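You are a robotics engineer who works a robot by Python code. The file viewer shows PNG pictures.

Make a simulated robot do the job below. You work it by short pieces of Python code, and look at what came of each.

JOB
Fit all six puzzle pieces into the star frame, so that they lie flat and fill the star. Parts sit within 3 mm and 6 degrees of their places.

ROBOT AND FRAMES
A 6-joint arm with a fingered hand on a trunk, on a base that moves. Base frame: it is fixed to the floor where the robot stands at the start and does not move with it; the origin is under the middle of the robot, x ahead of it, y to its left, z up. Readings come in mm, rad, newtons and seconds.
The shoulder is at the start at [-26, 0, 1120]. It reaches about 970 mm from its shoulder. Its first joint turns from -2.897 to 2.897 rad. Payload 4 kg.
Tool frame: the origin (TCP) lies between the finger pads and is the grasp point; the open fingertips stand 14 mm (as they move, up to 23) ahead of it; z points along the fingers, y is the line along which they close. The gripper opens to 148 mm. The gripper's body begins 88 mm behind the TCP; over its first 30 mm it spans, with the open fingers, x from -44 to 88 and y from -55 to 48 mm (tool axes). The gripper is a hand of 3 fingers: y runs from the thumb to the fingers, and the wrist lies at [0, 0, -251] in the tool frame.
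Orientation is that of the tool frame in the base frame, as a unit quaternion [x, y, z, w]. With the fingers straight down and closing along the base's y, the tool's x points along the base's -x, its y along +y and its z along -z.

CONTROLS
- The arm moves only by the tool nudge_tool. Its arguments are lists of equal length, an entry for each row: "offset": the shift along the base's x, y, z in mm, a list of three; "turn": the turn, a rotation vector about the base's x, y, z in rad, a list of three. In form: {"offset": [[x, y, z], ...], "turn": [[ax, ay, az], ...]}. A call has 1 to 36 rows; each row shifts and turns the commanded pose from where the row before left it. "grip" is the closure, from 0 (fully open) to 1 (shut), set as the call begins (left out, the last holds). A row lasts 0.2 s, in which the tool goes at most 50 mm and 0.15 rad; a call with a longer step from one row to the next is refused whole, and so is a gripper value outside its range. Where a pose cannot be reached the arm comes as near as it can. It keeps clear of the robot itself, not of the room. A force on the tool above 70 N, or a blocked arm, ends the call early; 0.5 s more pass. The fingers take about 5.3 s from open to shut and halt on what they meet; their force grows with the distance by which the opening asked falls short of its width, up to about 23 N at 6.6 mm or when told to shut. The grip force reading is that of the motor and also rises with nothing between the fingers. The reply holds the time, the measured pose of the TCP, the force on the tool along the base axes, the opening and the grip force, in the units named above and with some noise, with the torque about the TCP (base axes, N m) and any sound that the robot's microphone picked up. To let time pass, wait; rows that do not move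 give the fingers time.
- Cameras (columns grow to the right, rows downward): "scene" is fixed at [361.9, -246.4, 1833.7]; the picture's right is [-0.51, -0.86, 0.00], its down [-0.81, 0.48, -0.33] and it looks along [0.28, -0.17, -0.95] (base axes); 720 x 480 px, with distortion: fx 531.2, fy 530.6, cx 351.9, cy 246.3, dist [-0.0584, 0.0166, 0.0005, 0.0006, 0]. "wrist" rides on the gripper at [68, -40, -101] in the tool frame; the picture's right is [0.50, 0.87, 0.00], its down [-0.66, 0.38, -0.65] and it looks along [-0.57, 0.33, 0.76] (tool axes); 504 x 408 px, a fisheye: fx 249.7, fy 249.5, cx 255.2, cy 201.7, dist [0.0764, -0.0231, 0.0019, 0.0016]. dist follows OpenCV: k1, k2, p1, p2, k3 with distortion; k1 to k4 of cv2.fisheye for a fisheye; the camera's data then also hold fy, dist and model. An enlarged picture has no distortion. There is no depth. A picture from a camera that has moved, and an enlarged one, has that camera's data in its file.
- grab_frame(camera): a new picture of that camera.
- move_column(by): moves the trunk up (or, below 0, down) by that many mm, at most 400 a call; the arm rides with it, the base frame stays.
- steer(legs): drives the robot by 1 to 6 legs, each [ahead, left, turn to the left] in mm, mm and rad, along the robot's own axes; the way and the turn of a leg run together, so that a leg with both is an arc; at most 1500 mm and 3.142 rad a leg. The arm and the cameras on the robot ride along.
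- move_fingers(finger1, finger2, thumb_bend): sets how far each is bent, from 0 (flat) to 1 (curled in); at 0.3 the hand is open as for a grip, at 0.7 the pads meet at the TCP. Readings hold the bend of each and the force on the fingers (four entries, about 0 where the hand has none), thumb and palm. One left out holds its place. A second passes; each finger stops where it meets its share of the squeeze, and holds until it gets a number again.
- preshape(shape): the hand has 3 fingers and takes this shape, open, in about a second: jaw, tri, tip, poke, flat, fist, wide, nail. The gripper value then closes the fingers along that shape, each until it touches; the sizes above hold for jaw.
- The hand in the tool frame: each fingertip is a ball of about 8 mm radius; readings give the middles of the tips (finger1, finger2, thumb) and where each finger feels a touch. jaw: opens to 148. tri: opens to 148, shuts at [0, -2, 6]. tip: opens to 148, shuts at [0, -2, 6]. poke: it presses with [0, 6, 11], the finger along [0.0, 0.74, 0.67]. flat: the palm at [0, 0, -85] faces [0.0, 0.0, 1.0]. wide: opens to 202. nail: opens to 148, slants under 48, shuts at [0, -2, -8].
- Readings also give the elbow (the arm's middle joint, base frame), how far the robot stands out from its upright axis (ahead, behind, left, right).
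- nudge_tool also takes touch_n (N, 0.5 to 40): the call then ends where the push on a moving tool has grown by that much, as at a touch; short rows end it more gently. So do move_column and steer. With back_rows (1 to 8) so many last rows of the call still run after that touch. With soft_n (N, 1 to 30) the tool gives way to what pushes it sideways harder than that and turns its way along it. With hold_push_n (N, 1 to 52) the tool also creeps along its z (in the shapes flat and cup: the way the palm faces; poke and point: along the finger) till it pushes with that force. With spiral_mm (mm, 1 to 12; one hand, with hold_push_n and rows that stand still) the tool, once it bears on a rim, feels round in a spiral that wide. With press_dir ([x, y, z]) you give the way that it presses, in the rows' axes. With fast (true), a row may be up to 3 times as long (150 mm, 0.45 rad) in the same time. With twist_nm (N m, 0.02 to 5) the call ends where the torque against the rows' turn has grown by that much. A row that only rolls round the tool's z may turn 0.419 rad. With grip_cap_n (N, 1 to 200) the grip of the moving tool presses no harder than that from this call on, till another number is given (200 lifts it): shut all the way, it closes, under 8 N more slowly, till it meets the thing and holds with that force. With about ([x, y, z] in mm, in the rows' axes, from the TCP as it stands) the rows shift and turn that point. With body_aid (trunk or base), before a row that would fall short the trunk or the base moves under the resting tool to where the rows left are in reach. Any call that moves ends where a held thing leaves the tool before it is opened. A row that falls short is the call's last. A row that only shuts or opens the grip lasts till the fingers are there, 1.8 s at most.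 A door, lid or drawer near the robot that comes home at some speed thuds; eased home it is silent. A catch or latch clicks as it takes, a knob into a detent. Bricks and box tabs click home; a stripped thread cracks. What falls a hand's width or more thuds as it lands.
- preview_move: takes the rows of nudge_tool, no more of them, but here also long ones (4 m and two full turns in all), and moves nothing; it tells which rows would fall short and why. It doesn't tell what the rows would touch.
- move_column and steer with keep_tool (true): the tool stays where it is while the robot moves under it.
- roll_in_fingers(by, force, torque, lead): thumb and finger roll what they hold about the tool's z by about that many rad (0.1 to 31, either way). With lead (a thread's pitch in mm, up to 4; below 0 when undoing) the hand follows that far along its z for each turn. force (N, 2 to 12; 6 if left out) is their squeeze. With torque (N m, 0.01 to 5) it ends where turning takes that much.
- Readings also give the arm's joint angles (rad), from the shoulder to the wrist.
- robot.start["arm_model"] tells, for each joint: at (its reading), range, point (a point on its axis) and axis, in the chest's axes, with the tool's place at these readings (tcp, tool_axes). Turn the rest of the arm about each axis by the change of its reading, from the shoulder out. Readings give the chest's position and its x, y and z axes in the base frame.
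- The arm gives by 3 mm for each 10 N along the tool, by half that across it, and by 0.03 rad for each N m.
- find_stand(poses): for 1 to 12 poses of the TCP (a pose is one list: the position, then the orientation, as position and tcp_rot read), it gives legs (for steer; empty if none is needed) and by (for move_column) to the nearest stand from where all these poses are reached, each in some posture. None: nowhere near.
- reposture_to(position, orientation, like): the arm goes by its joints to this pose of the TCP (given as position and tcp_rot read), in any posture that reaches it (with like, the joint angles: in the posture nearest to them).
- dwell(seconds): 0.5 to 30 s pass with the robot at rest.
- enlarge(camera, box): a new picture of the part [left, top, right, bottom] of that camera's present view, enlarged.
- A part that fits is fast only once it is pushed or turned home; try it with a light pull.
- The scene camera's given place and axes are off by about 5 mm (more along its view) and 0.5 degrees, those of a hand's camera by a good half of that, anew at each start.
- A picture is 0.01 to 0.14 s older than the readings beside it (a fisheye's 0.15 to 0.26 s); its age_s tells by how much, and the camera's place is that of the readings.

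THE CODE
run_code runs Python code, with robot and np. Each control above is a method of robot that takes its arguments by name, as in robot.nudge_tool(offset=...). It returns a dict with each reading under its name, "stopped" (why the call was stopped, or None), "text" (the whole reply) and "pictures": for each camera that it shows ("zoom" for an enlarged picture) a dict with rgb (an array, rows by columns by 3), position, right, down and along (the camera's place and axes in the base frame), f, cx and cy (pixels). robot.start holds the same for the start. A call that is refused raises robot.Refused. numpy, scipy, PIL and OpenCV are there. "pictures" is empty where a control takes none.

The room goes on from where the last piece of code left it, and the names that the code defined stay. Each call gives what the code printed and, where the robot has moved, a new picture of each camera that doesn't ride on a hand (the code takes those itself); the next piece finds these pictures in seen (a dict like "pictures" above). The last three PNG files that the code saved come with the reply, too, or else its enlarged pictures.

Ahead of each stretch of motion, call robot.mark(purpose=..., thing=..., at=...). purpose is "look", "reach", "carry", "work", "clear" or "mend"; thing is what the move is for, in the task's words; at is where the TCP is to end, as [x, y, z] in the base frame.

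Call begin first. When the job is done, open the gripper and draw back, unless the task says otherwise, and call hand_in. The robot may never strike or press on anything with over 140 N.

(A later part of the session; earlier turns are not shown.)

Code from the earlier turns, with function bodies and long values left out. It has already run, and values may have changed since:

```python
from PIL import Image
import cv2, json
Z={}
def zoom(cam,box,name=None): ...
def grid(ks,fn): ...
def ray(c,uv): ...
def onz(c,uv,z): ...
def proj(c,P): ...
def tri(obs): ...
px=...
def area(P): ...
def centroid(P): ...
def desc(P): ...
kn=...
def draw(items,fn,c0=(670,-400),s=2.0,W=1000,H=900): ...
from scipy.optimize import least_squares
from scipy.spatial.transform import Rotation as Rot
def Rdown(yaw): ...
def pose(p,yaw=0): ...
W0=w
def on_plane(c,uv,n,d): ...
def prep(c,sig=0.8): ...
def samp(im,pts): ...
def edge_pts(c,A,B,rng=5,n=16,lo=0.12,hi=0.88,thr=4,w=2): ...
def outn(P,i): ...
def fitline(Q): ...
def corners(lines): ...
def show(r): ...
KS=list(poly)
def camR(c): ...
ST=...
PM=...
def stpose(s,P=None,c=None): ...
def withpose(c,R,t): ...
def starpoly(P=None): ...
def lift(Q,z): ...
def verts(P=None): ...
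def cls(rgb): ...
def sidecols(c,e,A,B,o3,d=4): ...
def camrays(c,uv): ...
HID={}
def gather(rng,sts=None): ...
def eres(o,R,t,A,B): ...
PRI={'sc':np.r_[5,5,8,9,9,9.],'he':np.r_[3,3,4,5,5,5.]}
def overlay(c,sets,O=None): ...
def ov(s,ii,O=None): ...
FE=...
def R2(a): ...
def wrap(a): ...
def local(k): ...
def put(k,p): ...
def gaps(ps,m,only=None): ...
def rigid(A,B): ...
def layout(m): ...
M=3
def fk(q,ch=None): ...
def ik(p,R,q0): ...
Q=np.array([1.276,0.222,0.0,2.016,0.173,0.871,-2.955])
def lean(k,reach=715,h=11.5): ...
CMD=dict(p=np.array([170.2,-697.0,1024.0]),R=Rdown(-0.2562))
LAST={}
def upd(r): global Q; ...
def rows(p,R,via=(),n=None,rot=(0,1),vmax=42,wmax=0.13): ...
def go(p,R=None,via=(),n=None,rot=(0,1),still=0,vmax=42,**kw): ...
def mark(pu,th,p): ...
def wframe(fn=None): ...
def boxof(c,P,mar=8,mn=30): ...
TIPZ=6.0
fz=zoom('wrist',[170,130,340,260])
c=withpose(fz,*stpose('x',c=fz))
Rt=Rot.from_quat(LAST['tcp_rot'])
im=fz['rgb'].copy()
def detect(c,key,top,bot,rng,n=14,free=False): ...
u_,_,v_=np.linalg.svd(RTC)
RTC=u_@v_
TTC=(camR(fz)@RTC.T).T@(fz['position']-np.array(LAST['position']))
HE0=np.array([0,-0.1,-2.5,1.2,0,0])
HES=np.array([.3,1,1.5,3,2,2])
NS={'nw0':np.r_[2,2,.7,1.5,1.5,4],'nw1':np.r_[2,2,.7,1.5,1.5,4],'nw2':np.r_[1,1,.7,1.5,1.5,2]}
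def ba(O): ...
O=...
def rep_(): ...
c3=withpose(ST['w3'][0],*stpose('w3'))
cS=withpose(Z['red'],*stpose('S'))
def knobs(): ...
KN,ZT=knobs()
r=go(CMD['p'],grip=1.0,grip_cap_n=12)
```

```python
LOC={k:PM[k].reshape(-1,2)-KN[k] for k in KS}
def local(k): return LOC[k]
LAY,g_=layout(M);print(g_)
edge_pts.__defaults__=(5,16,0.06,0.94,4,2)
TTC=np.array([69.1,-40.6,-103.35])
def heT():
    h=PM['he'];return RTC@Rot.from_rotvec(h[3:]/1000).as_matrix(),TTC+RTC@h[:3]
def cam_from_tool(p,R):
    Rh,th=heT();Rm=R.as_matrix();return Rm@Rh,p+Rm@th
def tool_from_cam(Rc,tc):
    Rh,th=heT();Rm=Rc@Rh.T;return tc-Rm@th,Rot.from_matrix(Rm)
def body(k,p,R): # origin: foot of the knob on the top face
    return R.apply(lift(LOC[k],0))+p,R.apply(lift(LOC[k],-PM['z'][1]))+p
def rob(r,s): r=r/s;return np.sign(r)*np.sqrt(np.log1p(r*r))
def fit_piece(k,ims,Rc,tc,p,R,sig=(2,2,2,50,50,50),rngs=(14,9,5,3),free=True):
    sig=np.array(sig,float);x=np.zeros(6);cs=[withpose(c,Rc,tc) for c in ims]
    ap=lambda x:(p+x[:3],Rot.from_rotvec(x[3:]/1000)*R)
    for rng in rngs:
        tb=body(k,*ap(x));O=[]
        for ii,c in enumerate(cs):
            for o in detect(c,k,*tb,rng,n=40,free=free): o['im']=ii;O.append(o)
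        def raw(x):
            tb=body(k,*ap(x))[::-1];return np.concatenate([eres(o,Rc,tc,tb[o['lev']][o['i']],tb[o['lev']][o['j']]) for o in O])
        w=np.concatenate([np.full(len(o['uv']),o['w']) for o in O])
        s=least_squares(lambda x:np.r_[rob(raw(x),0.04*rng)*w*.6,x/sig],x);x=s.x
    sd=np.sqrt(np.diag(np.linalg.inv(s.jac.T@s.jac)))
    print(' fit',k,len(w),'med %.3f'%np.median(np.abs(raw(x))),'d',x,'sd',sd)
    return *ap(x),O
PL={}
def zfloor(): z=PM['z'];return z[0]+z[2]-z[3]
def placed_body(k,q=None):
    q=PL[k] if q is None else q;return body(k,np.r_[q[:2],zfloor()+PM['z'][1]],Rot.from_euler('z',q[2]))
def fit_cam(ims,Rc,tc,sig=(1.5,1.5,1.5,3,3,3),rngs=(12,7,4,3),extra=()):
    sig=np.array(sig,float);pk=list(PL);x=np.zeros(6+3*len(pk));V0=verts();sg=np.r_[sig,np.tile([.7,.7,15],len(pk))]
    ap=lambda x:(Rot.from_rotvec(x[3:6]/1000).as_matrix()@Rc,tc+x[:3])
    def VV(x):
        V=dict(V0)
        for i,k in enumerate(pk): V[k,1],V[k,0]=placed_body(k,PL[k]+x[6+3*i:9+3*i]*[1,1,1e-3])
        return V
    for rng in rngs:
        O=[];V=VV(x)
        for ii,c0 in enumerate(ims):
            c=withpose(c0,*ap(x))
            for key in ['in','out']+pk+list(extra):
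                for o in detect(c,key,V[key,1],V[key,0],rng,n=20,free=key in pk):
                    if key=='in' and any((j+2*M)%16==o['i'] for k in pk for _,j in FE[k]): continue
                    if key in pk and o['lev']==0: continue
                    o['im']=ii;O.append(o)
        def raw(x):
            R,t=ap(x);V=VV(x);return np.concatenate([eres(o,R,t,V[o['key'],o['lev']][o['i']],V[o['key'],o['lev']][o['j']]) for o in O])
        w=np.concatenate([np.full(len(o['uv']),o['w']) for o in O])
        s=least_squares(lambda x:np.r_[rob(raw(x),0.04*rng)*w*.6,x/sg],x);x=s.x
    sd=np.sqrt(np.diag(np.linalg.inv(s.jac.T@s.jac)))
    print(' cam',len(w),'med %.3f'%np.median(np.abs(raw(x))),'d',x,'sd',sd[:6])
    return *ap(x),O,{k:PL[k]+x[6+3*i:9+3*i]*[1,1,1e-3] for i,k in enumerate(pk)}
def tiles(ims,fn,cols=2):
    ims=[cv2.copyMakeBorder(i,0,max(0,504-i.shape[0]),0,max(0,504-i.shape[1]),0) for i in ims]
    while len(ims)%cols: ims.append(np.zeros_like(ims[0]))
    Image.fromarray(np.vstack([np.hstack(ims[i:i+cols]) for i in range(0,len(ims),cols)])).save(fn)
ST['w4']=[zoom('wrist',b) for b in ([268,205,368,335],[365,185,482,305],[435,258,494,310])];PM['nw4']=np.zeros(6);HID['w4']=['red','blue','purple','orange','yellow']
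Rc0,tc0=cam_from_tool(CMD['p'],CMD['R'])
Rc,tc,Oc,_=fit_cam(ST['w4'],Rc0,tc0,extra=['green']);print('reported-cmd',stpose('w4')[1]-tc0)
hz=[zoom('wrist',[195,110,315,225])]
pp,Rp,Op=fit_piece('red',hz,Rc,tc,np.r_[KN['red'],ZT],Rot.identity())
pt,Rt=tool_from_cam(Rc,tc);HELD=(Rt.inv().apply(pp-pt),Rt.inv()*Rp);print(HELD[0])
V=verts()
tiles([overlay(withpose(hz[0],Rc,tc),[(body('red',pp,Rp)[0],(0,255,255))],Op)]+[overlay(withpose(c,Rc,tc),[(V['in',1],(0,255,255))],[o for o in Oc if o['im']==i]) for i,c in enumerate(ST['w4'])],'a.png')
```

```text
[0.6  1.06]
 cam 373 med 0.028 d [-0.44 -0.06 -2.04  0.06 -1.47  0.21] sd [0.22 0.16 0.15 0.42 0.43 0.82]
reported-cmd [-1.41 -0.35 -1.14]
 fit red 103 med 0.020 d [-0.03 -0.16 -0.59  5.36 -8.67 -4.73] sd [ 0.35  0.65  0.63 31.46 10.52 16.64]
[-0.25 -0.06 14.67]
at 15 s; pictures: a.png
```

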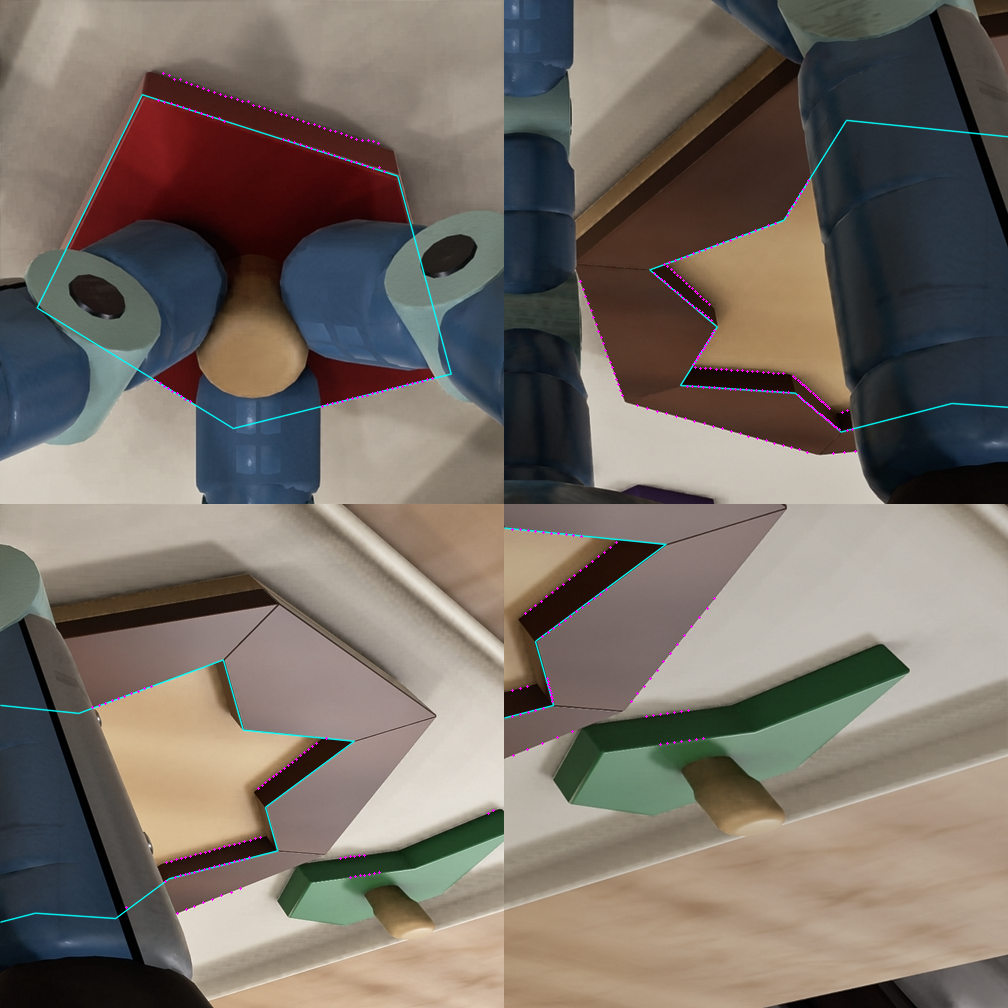

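```python
def detect(c,key,top,bot,rng,n=14,free=False):
    out=[];N=len(top);im=prep(c);own='frame' if key in('in','out') else key
    for i in range(N):
        j=(i+1)%N
        if min((top[i]-c['position'])@c['along'],(top[j]-c['position'])@c['along'])<15: continue
        o=np.cross(top[i]-bot[i],top[j]-top[i]);o/=np.linalg.norm(o)
        if key=='in': o=-o
        vis=o@(c['position']-top[i])>0
        a,b,m=proj(c,np.array([top[i],top[j],(bot[i]+bot[j])/2]));t=(b-a)/np.linalg.norm(b-a);wd=abs((m-a)@[-t[1],t[0]])
        v=c['position']-(top[i]+top[j])/2;gr=o@v/np.linalg.norm(v)
        graze=vis and gr<0.14 and own!='frame'
        if vis and wd<6 and not graze: continue
        if key=='out' and vis: continue
        for lev in ([0,1] if vis else [1]):
            if vis and lev==1 and wd<rng+5 and not graze: continue
            if vis and lev==0 and gr<0.2: continue
            A,B=(top if lev else bot)[[i,j]]
            e=edge_pts(c,A,B,rng=rng,n=n,thr=3)
            if not len(e): continue
            ci,co=sidecols(c,e,A,B,o)
            if vis and lev==0 and own!='frame':
                ok=cls(samp(im,proj(c,top[i]+(top[j]-top[i])*e[:,3:4]-o*1.5)))[own]&(free|co['light'])
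            elif graze: ok=ci[own]
            elif vis and lev==1: ok=ci[own]&~co['light']
            else: ok=ci[own]&(~co[own] if free else co['light'])
            ok&=~masked(c,e[:,:2])
            if ok.sum()>=2: out.append(dict(key=key,i=i,j=j,lev=lev,vis=vis,uv=e[ok,:2],s=e[ok,3],rays=camrays(c,e[ok,:2]),w=0.5 if vis else 1.0))
    return out
# mask of the shut fingers in the doubled fisheye picture
FM=np.zeros((816,1008),np.uint8)
for pg in ([(497,345),(488,322),(468,313),(445,317),(420,328),(400,333),(320,356),(290,353),(262,365),(253,395),(228,450),(188,650),(185,816),(335,816),(336,450),(400,432),(425,425),(440,405),(470,392),(487,370)],
 [(523,345),(532,322),(555,313),(590,316),(615,308),(640,322),(700,358),(725,358),(752,372),(762,410),(785,450),(828,655),(835,816),(675,816),(672,442),(600,408),(590,392),(545,385),(530,370)],
 [(481,405),(486,395),(510,404),(540,395),(545,410),(552,816),(472,816)],[(150,816),(185,715),(510,670),(840,715),(880,816)]):
    cv2.fillPoly(FM,[np.array(pg,np.int32)],1)
FM=cv2.dilate(FM,np.ones((7,7),np.uint8));USEMASK=True
KF=np.array([[249.7,0,255.2],[0,249.5,201.7],[0,0,1]]);DF=np.array(W0['dist'],float)
def masked(c,uv):
    if not USEMASK or c['position'][2]>1500: return np.zeros(len(uv),bool)
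    q=cv2.fisheye.projectPoints(camrays(c,uv)[:,None,:],np.zeros(3),np.zeros(3),KF,DF)[0][:,0]*2+.5
    return FM[np.clip(q[:,1].round().astype(int),0,815),np.clip(q[:,0].round().astype(int),0,1007)]>0
pp,Rp,Op=fit_piece('red',hz,Rc,tc,np.r_[KN['red'],ZT],Rot.identity(),sig=(2,2,.5,5,5,50),rngs=(8,5,3))
HELD=(Rt.inv().apply(pp-pt),Rt.inv()*Rp);print(HELD[0]);hz0=hz
OFF=pt-CMD['p']-[0,0,0.9];print(OFF)
def final_pose(k,gf=0.3):
    def f(x):
        G=gaps({**PL,k:x},M,only=k)
        if k=='purple': g=np.concatenate(list(G.values()));return g-g.mean()
        return np.concatenate([(g-gf) if kk[2]=='F' else np.minimum(g-0.6,0) for kk,g in G.items()])
    return least_squares(f,LAY[k]).x
def entry_pose(k,want=1.4):
    fp=final_pose(k)
    def f(x):
        g=np.concatenate(list(gaps({**PL,k:x},M,only=k).values()));return np.r_[np.minimum(g-want,0)**2,(x-fp)*[.01,.01,1]]
    x=least_squares(f,LAY[k]).x;print(' entry',x-fp,'min gap %.2f'%min(g.min() for g in gaps({**PL,k:x},M,only=k).values()));return x
def tool_for(q,h):
    Rt=Rot.from_euler('z',q[2])*HELD[1].inv();return np.r_[q[:2],zfloor()+PM['z'][1]+h]-Rt.apply(HELD[0]),Rt
p,R=tool_for(entry_pose('red'),11);p=p-OFF
mark('carry','red puzzle piece',p-[0,0,11])
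r=go(p,R,via=[CMD['p']+[0,0,70],p+[0,0,50]],rot=(0.08,0.95))
W5=wframe('a.png')
```

```text
fit red 120 med 0.025 d [-0.35 -0.21 -0.04  0.95 -0.7  -4.52] sd [0.16 0.08 0.26 3.86 4.12 5.63]
[ 0.04 -0.19 14.12]
[-0.29 -0.04 -2.82]
 entry [-1.21  0.96 -0.  ] min gap 1.36
t 19.3 rows 22 pos [686.9, -442.1, 825.6] err [-0.16  0.69  0.42] [-0.54  0.68  1.89] F [-0.5, 0.3, -0.5] w 11.0 g 11.6 [10.8, 9.9, 0.0, 0.1, 13.1, 0.1]
at 19 s; pictures: scene, a.png
```

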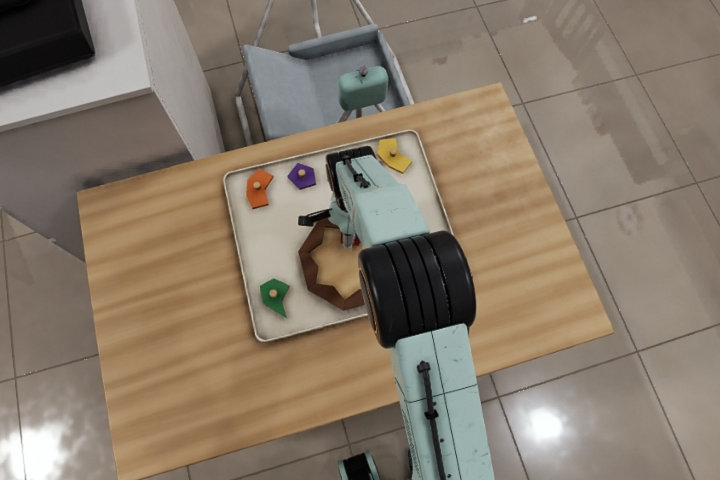

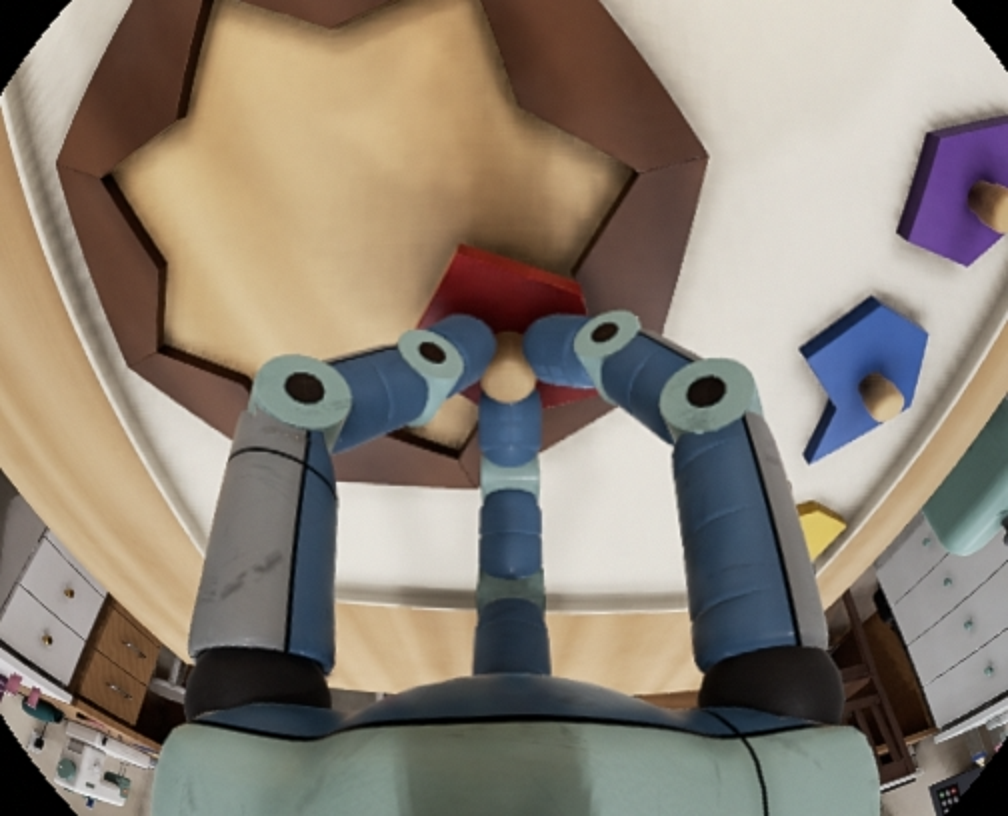

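```python
ST['w5']=[zoom('wrist',b) for b in ([20,0,180,130],[20,90,150,230],[220,0,365,170],[160,170,320,255],[392,140,472,240],[440,50,504,140])];PM['nw5']=np.zeros(6);HID['w5']=['red','yellow']
Rc0,tc0=cam_from_tool(CMD['p']+OFF,CMD['R'])
Rc,tc,Oc,_=fit_cam(ST['w5'],Rc0,tc0,rngs=(16,9,5,3));print('reported-fit',stpose('w5')[1]-tc)
pt,Rt=tool_from_cam(Rc,tc)
hz=[zoom('wrist',[195,110,315,225])]
pp,Rp,Op=fit_piece('red',hz,Rc,tc,pt+Rt.apply(HELD[0]),Rt*HELD[1],sig=(1,1,.5,20,20,30),rngs=(8,5,3))
print(pp,Rp.as_euler('zyx'),entry_pose('red'),'h',pp[2]-zfloor()-PM['z'][1])
V=verts()
tiles([overlay(withpose(hz[0],Rc,tc),[(body('red',pp,Rp)[0],(0,255,255))],Op)]+[overlay(withpose(c,Rc,tc),[(V[kk,1],(0,255,255)) for kk in ('in','blue')],[o for o in Oc if o['im']==i]) for i,c in enumerate(ST['w5'][:5])],'a.png',3)
```

```text
cam 405 med 0.022 d [ 2.91  2.83  2.49 -2.4   1.7   0.65] sd [0.13 0.13 0.08 0.63 0.66 0.55]
reported-fit [-5.2  -4.85 -0.66]
 fit red 94 med 0.031 d [ -0.4    0.1    0.03 -14.58  -0.79 -19.79] sd [ 0.14  0.21  0.42 10.99 16.27  8.67]
 entry [-1.21  0.96 -0.  ] min gap 1.36
[ 689.01 -440.04  810.99] [-2.07  0.   -0.02] [ 686.65 -442.67   -2.05] h 13.746324754051685
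at 19 s; pictures: a.png
```

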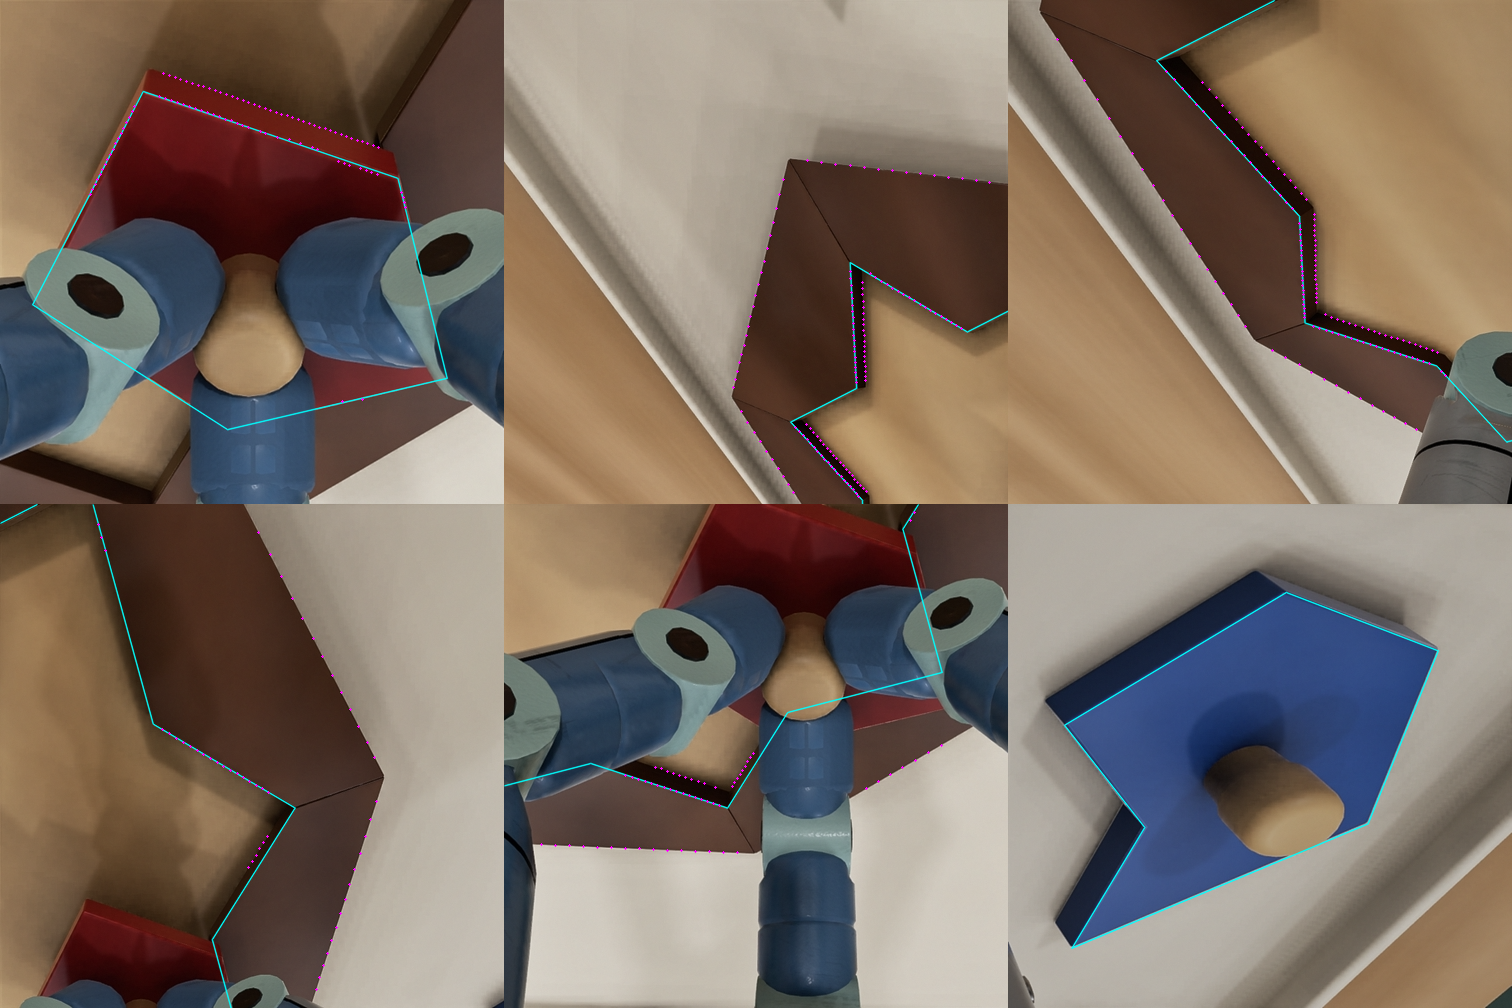

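```python
CAL=[]
CAL.append(dict(q=np.array([0.339,0.606,0.0,1.773,0.077,0.635,-1.967]),p=np.array([560.24,-563.29,865]),R=Rdown(-0.256),v=tool_from_cam(*stpose('w3'))))
CAL.append(dict(q=Q.copy(),p=CMD['p'].copy(),R=CMD['R'],v=(pt,Rt)))
print(CAL[0]['v'][0]-CAL[0]['p'],pt-CMD['p'])
CUR=dict(cp=CMD['p'].copy(),cR=CMD['R'],pt=pt,Rt=Rt)
HELD=(Rt.inv().apply(pp-pt),Rt.inv()*Rot.from_euler('z',Rp.as_euler('ZYX')[0]))
def cmd_for(p,R): return CUR['cp']+(p-CUR['pt']),CUR['cR']*CUR['Rt'].inv()*R
def expect(): return CUR['pt']+CMD['p']-CUR['cp'],CUR['Rt']*CUR['cR'].inv()*CMD['R']
def star_boxes(Rc,tc):
    c=dict(W0);c.update(right=Rc[:,0],down=Rc[:,1],along=Rc[:,2],position=tc);V=verts()
    P=np.vstack([A+(np.roll(A,-1,0)-A)*s for A in [V['in',1],V['out',1]]+[placed_body(k)[0] for k in PL] for s in np.linspace(0,.9,10)]);q=proj(c,P)
    ok=(q[:,0]>0)&(q[:,0]<503)&(q[:,1]>0)&(q[:,1]<407);q=q[ok];q=q[FM[(q[:,1]*2).astype(int),(q[:,0]*2).astype(int)]==0]
    return [[x,y,x+126,y+126] for x in (0,126,252,378) for y in (0,120,240) if ((q[:,0]>x)&(q[:,0]<x+126)&(q[:,1]>y)&(q[:,1]<y+126)).sum()>=5]
def locate(rngs=(16,9,5,3),extra=(),boxes=None):
    global Rc,tc,pt,Rt,Oc,cz,PLm
    Rc0,tc0=cam_from_tool(*expect());cz=[zoom('wrist',b) for b in (boxes or star_boxes(Rc0,tc0))]
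    Rc,tc,Oc,PLm=fit_cam(cz,Rc0,tc0,rngs=rngs,extra=extra);pt,Rt=tool_from_cam(Rc,tc)
    CUR.update(cp=CMD['p'].copy(),cR=CMD['R'],pt=pt,Rt=Rt);CAL.append(dict(q=Q.copy(),p=CMD['p'].copy(),R=CMD['R'],v=(pt,Rt),F=LAST['contact_force']))
    print(' tool-cmd',pt-CMD['p'],(Rt*CMD['R'].inv()).as_rotvec()*1000)
def inhand(k,sig=(1,1,.5,10,10,30),rngs=(8,5,3),fn='a.png'):
    global pp,Rp,hz,HELD
    p0,R0=pt+Rt.apply(HELD[0]),Rt*HELD[1]
    c=dict(W0);c.update(right=Rc[:,0],down=Rc[:,1],along=Rc[:,2],position=tc)
    hz=[zoom('wrist',boxof(c,np.vstack(body(k,p0,R0))))]
    pp,Rp,Op=fit_piece(k,hz,Rc,tc,p0,R0,sig=sig,rngs=rngs);HELD=(Rt.inv().apply(pp-pt),Rt.inv()*Rp)
    e=Rp.as_euler('ZYX');q=np.r_[(pp+Rp.apply([0,0,-7]))[:2],e[0]];tb=body(k,pp,Rp)
    print(' piece',pp,'ypr deg',np.degrees(e),'h',tb[1][:,2]-zfloor(),'held',HELD[0])
    if np.linalg.norm(q[:2]-LAY[k][:2])<15: print(' gaps',{kk:g for kk,g in gaps({**PL,k:q},M,only=k).items()})
    V=verts();sets=[(V['in',1],(0,255,255))]+[(placed_body(j)[0],(255,255,255)) for j in PL]
    tiles([overlay(withpose(hz[0],Rc,tc),[(tb[0],(0,255,0))],Op)]+[overlay(withpose(c,Rc,tc),sets,[o for o in Oc if o['im']==i]) for i,c in sorted(enumerate(cz),key=lambda a:-sum(len(o['uv']) for o in Oc if o['im']==a[0]))[:5]],fn,3)
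go(*cmd_for(*tool_for(entry_pose('red'),8)),n=3)
locate();inhand('red')
```

```text
[-1.44 -0.45 -0.32] [ 2.5   2.52 -0.11]
 entry [-1.21  0.96 -0.  ] min gap 1.36
t 20.2 rows 3 pos [683.6, -443.8, 817.3] err [-1.1   1.61 -2.13] [ 0.33 -1.09 -0.28] F [-0.2, 0.7, 0.9] w 11.0 g 12.1 [10.9, 9.8, 0.0, 0.0, 13.0, 0.1]
 cam 444 med 0.028 d [ 0.14  1.43 -0.93 -0.42 -0.27 -4.92] sd [0.13 0.12 0.07 0.59 0.66 0.53]
 tool-cmd [ 2.27  3.98 -1.  ] [-2.82  1.44 -4.27]
 fit red 98 med 0.045 d [  0.1    0.16   0.42 -13.72  -0.56  -2.01] sd [0.13 0.19 0.38 7.3  9.31 7.4 ]
 piece [ 686.52 -441.05  804.77] ypr deg [-117.95   -0.69    0.42] h [7.9  7.46 7.08 7.36 7.87] held [ 0.04 -0.58 13.66]
 gaps {('red', 3, 'F'): array([1.28, 1.48]), ('red', 4, 'F'): array([2.72, 3.03])}
at 20 s; pictures: scene, a.png
```

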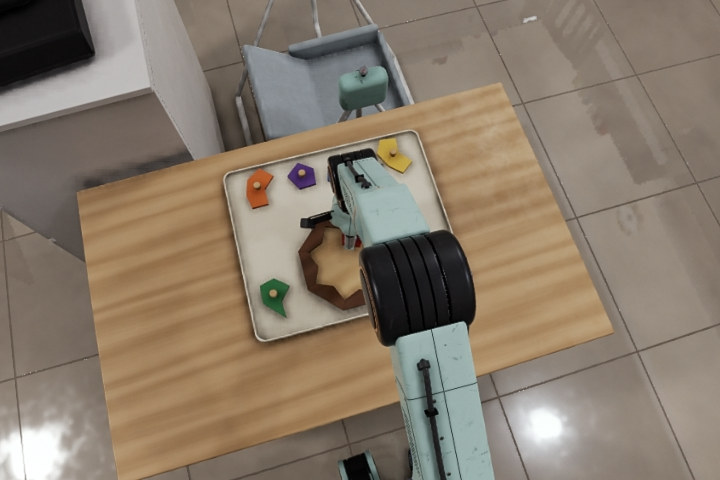

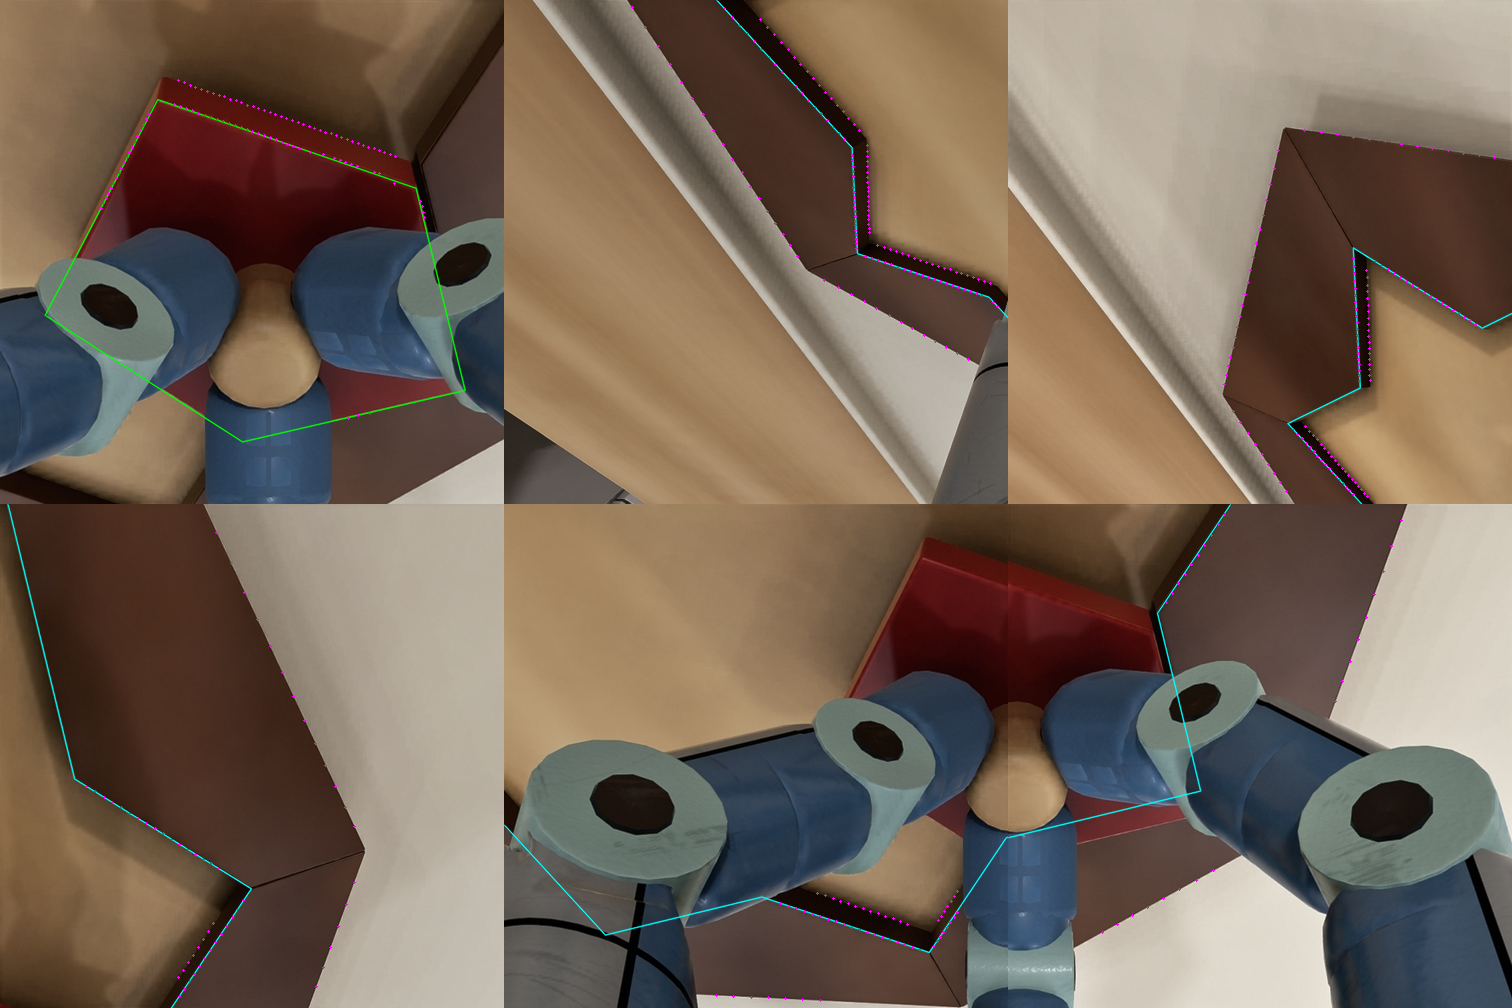

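```python
locate();CAL.pop(-2)
print(pt,pt+Rt.apply(HELD[0]),final_pose('red'),cz[0]['position'],cz[0]['age_s'])
```

```text
cam 451 med 0.028 d [ 0.01 -0.01 -0.   -0.01  0.01 -0.13] sd [0.12 0.12 0.07 0.58 0.66 0.53]
 tool-cmd [ 2.26  3.98 -1.  ] [-2.83  1.45 -4.4 ]
[ 686.97 -441.43  818.43] [ 686.52 -441.06  804.77] [ 687.86 -443.63   -2.05] [ 696.6 -367.4  920.8] 0.211
at 20 s; pictures: 154_zoom.png, 155_zoom.png, 156_zoom.png
```

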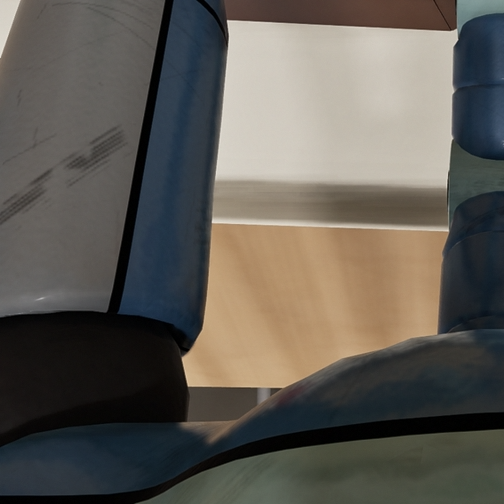

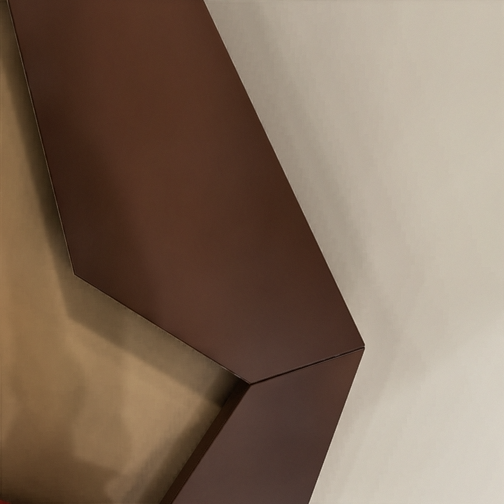

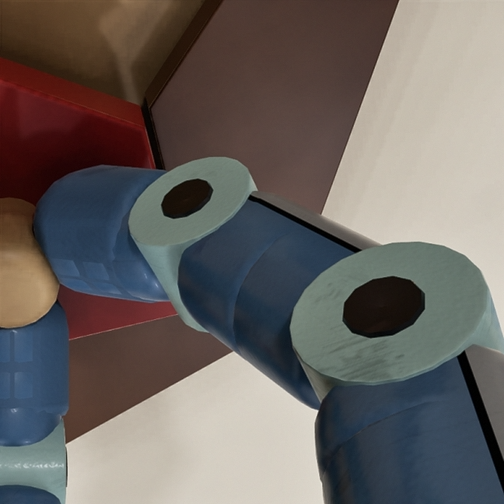

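```python
def flat(): 
    global HELD
    HELD=(Rt.inv().apply(np.r_[(pp+Rp.apply([0,0,-5]))[:2],pp[2]]-pt),Rt.inv()*Rot.from_euler('z',Rp.as_euler('ZYX')[0]))
flat()
p,R=cmd_for(*tool_for(final_pose('red'),0.3))
go(p,R,via=[CMD['p']+[0,-1,-4]],n=5,still=2)
print(LAST.get('mean force'))
locate();inhand('red',sig=(1,1,.3,5,5,30))
```

```text
t 21.7 rows 5 pos [685.3, -446.3, 814.1] err [-0.73  1.61  1.89] [ 1.32  1.59 -0.25] F [-0.5, 1.1, 3.2] w 11.1 g 11.7 [10.7, 9.6, 0.0, 0.1, 15.7, 0.0]
[-0.68, 1.42, 2.83]
 cam 446 med 0.028 d [-0.6  -0.28  0.27  1.48  0.01  3.46] sd [0.12 0.12 0.07 0.61 0.64 0.56]
 tool-cmd [ 1.94  3.8  -0.86] [-1.34  1.45 -0.95]
 fit red 103 med 0.097 d [-0.06  0.57  0.06 -0.3  -0.88  1.71] sd [0.13 0.14 0.25 4.47 4.9  8.12]
 piece [ 687.47 -443.22  797.75] ypr deg [-117.25    0.08    0.01] h [0.47 0.48 0.54 0.54 0.51] held [ 0.39 -0.96 13.6 ]
 gaps {('red', 3, 'F'): array([0.72, 0.47]), ('red', 4, 'F'): array([0.86, 0.73])}
at 22 s; pictures: scene, a.png
```

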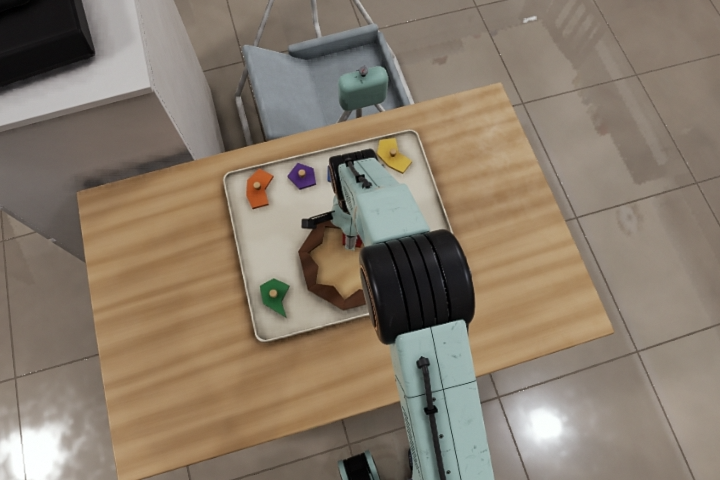

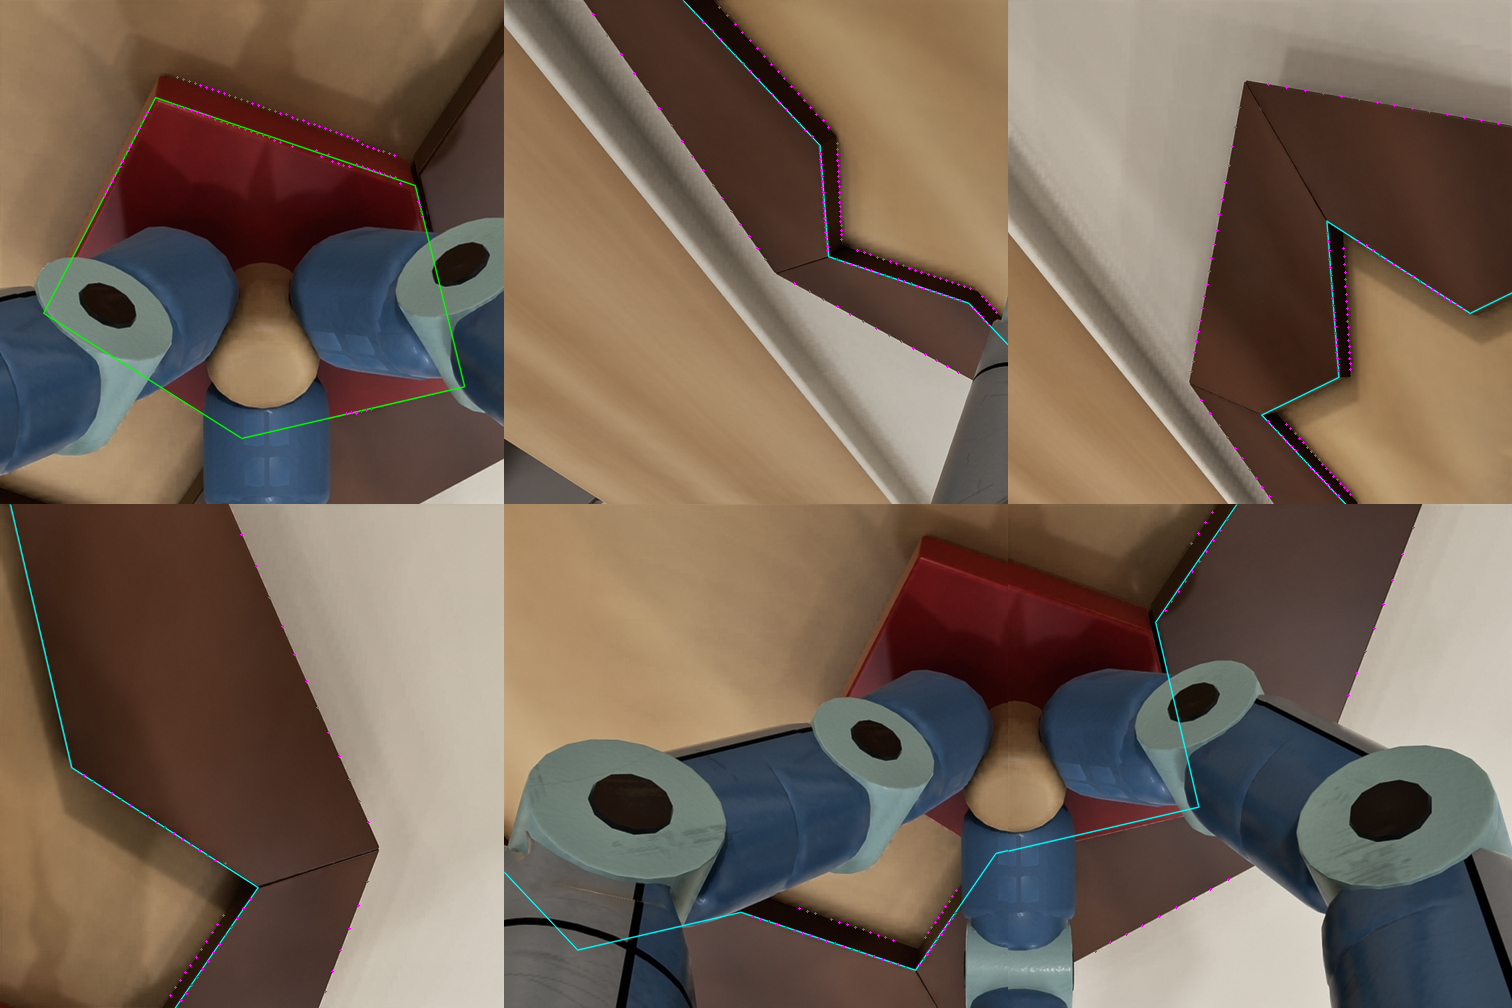

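```python
PL['red']=np.r_[pp[:2]+[0,-0.3],Rp.as_euler('ZYX')[0]]
GO=0.82
def grasp_pose(k,yaw,h):
    Lr,dg=lean(k,717,h);R=Lr*Rdown(np.radians(yaw));print(' lean',round(dg,1))
    return np.r_[KN[k],ZT+h]-R.apply([0,0,TIPZ]),R
def check(p,R,**kw):
    off,tr=rows(p,R,**kw);t=robot.preview_move(offset=off.tolist(),turn=tr.tolist())['text'].split('\n')[0];print(' ',t);assert t.startswith('every')
gp,gR=grasp_pose('yellow',-170,10.2)
p=gp+[0,0,22]-[1.5,2.5,-0.8];path=dict(via=[CMD['p']+[0,0,55],p+[0,0,35]],rot=(0.12,0.92))
check(p,gR,**path)
mark('clear','red puzzle piece',CMD['p']+[0,0,30])
go(CMD['p']+[0,0,0.6],grip=GO);
if LAST['grip_width']<22: go(CMD['p'],grip=GO)
mark('reach','yellow puzzle piece',gp)
go(p,gR,**path,still=1)
wframe('a.png');print(Q)
```

```text
lean 8.2
  every row is in reach
t 23.0 rows 1 pos [686.5, -447.2, 813.9] err [0.47 0.71 1.09] [-0.49  0.75 -0.25] F [0.1, 0.4, -0.6] w 29.4 g 11.9 [0.0, 0.1, 0.0, 0.0, 0.0, 0.1]
t 25.1 rows 8 pos [802.3, -617.2, 828.8] err [-0.33 -0.99 -0.43] [ 2.76 -2.11  2.31] F [0.0, -1.5, -0.2] w 26.8 g 0.1 [0.1, 0.1, 0.0, 0.0, 0.1, 0.0]
[0.21 1.26 0.   0.48 0.04 1.12 0.91]
at 25 s; pictures: scene, a.png
```

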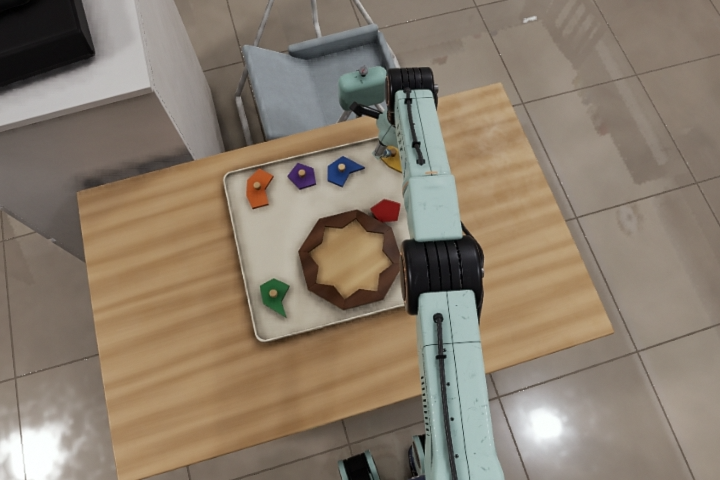

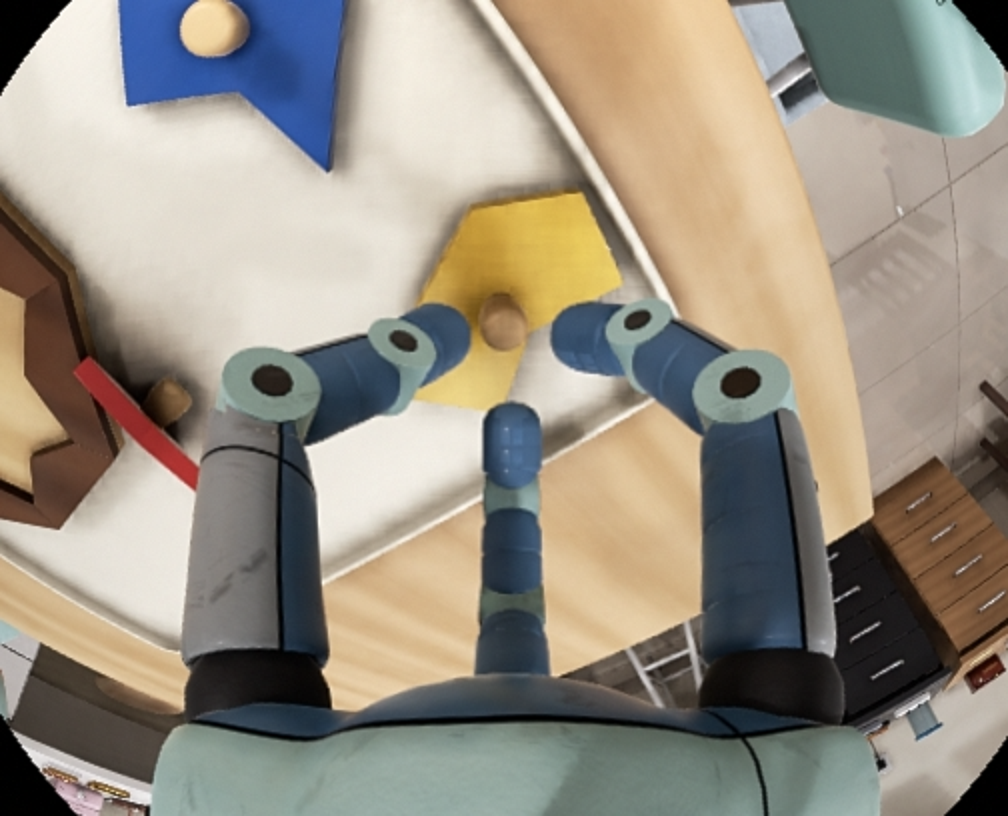

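```python
Z['r2']=zoom('scene',[345,182,429,238]);Image.fromarray(Z['r2']['rgb']).save('a.png')
Z['r2w']=zoom('wrist',[25,165,115,255]);Image.fromarray(Z['r2w']['rgb']).resize((1008,1008),Image.BICUBIC).save('b.png')
zs=zoom('scene',[230,130,440,330]);V=verts()
Image.fromarray(overlay(withpose(zs,*stpose('S')),[(V[k],(0,255,255)) for k in V if k[1]==1])).resize((1440,964),Image.BICUBIC).save('c.png')
sv=dict(CMD);CMD.update(p=np.array([686.03,-447.9,812.8]),R=Rdown(-2.3));print(np.cumsum(rows(p,gR,**path)[0],0));CMD.update(sv)
print(LAST['text'])
```

```text
[[   2.49   -3.6    12.9 ]
 [  18.44  -26.62   30.58]
 [  37.02  -53.44   38.37]
 [  56.05  -80.92   41.59]
 [  75.18 -108.52   41.47]
 [  94.18 -135.95   37.78]
 [ 112.24 -162.02   27.29]
 [ 116.6  -168.31   16.43]]
time_s: 25.1
position: [802.3, -617.2, 828.8]
tcp_rot: [0.994, 0.088, 0.062, 0.036]
contact_force: [0.0, -1.5, -0.2]
wrist_torque: [0.0, 0.02, -0.01]
grip_width: 26.8
grasp_force: 0.1
shape: tri
bend: [0.63, 0.63, 0.62]
finger forces: [0.1, 0.1, 0.0, 0.0, 0.1, 0.0]
fingertips: [[18.2, 10.2, 6.8], [-17.4, 10.8, 5.5], [-0.2, -21.1, 6.0]]
joint angles: [0.215, 1.265, 0.0, 0.482, 0.037, 1.121, 0.913]
elbow: [468.2, -444.6, 1148.5]
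joints allow a turn about the tool's z of: [2.094, -3.84]
trunk travel left (down, up): [-270.0, 47.0]
robot x, y, heading: [156.4, -283.9, -0.261]
stands out: [766.0, 281.0, 362.0, 260.0]
chest position: [104.1, -270.5, 1124.5]
chest axes: [[0.9583, -0.2507, -0.1371], [0.2531, 0.9674, 0.0], [0.1327, -0.0347, 0.9906]]
stops so far: 1
at 25 s; pictures: a.png, b.png, c.png
```

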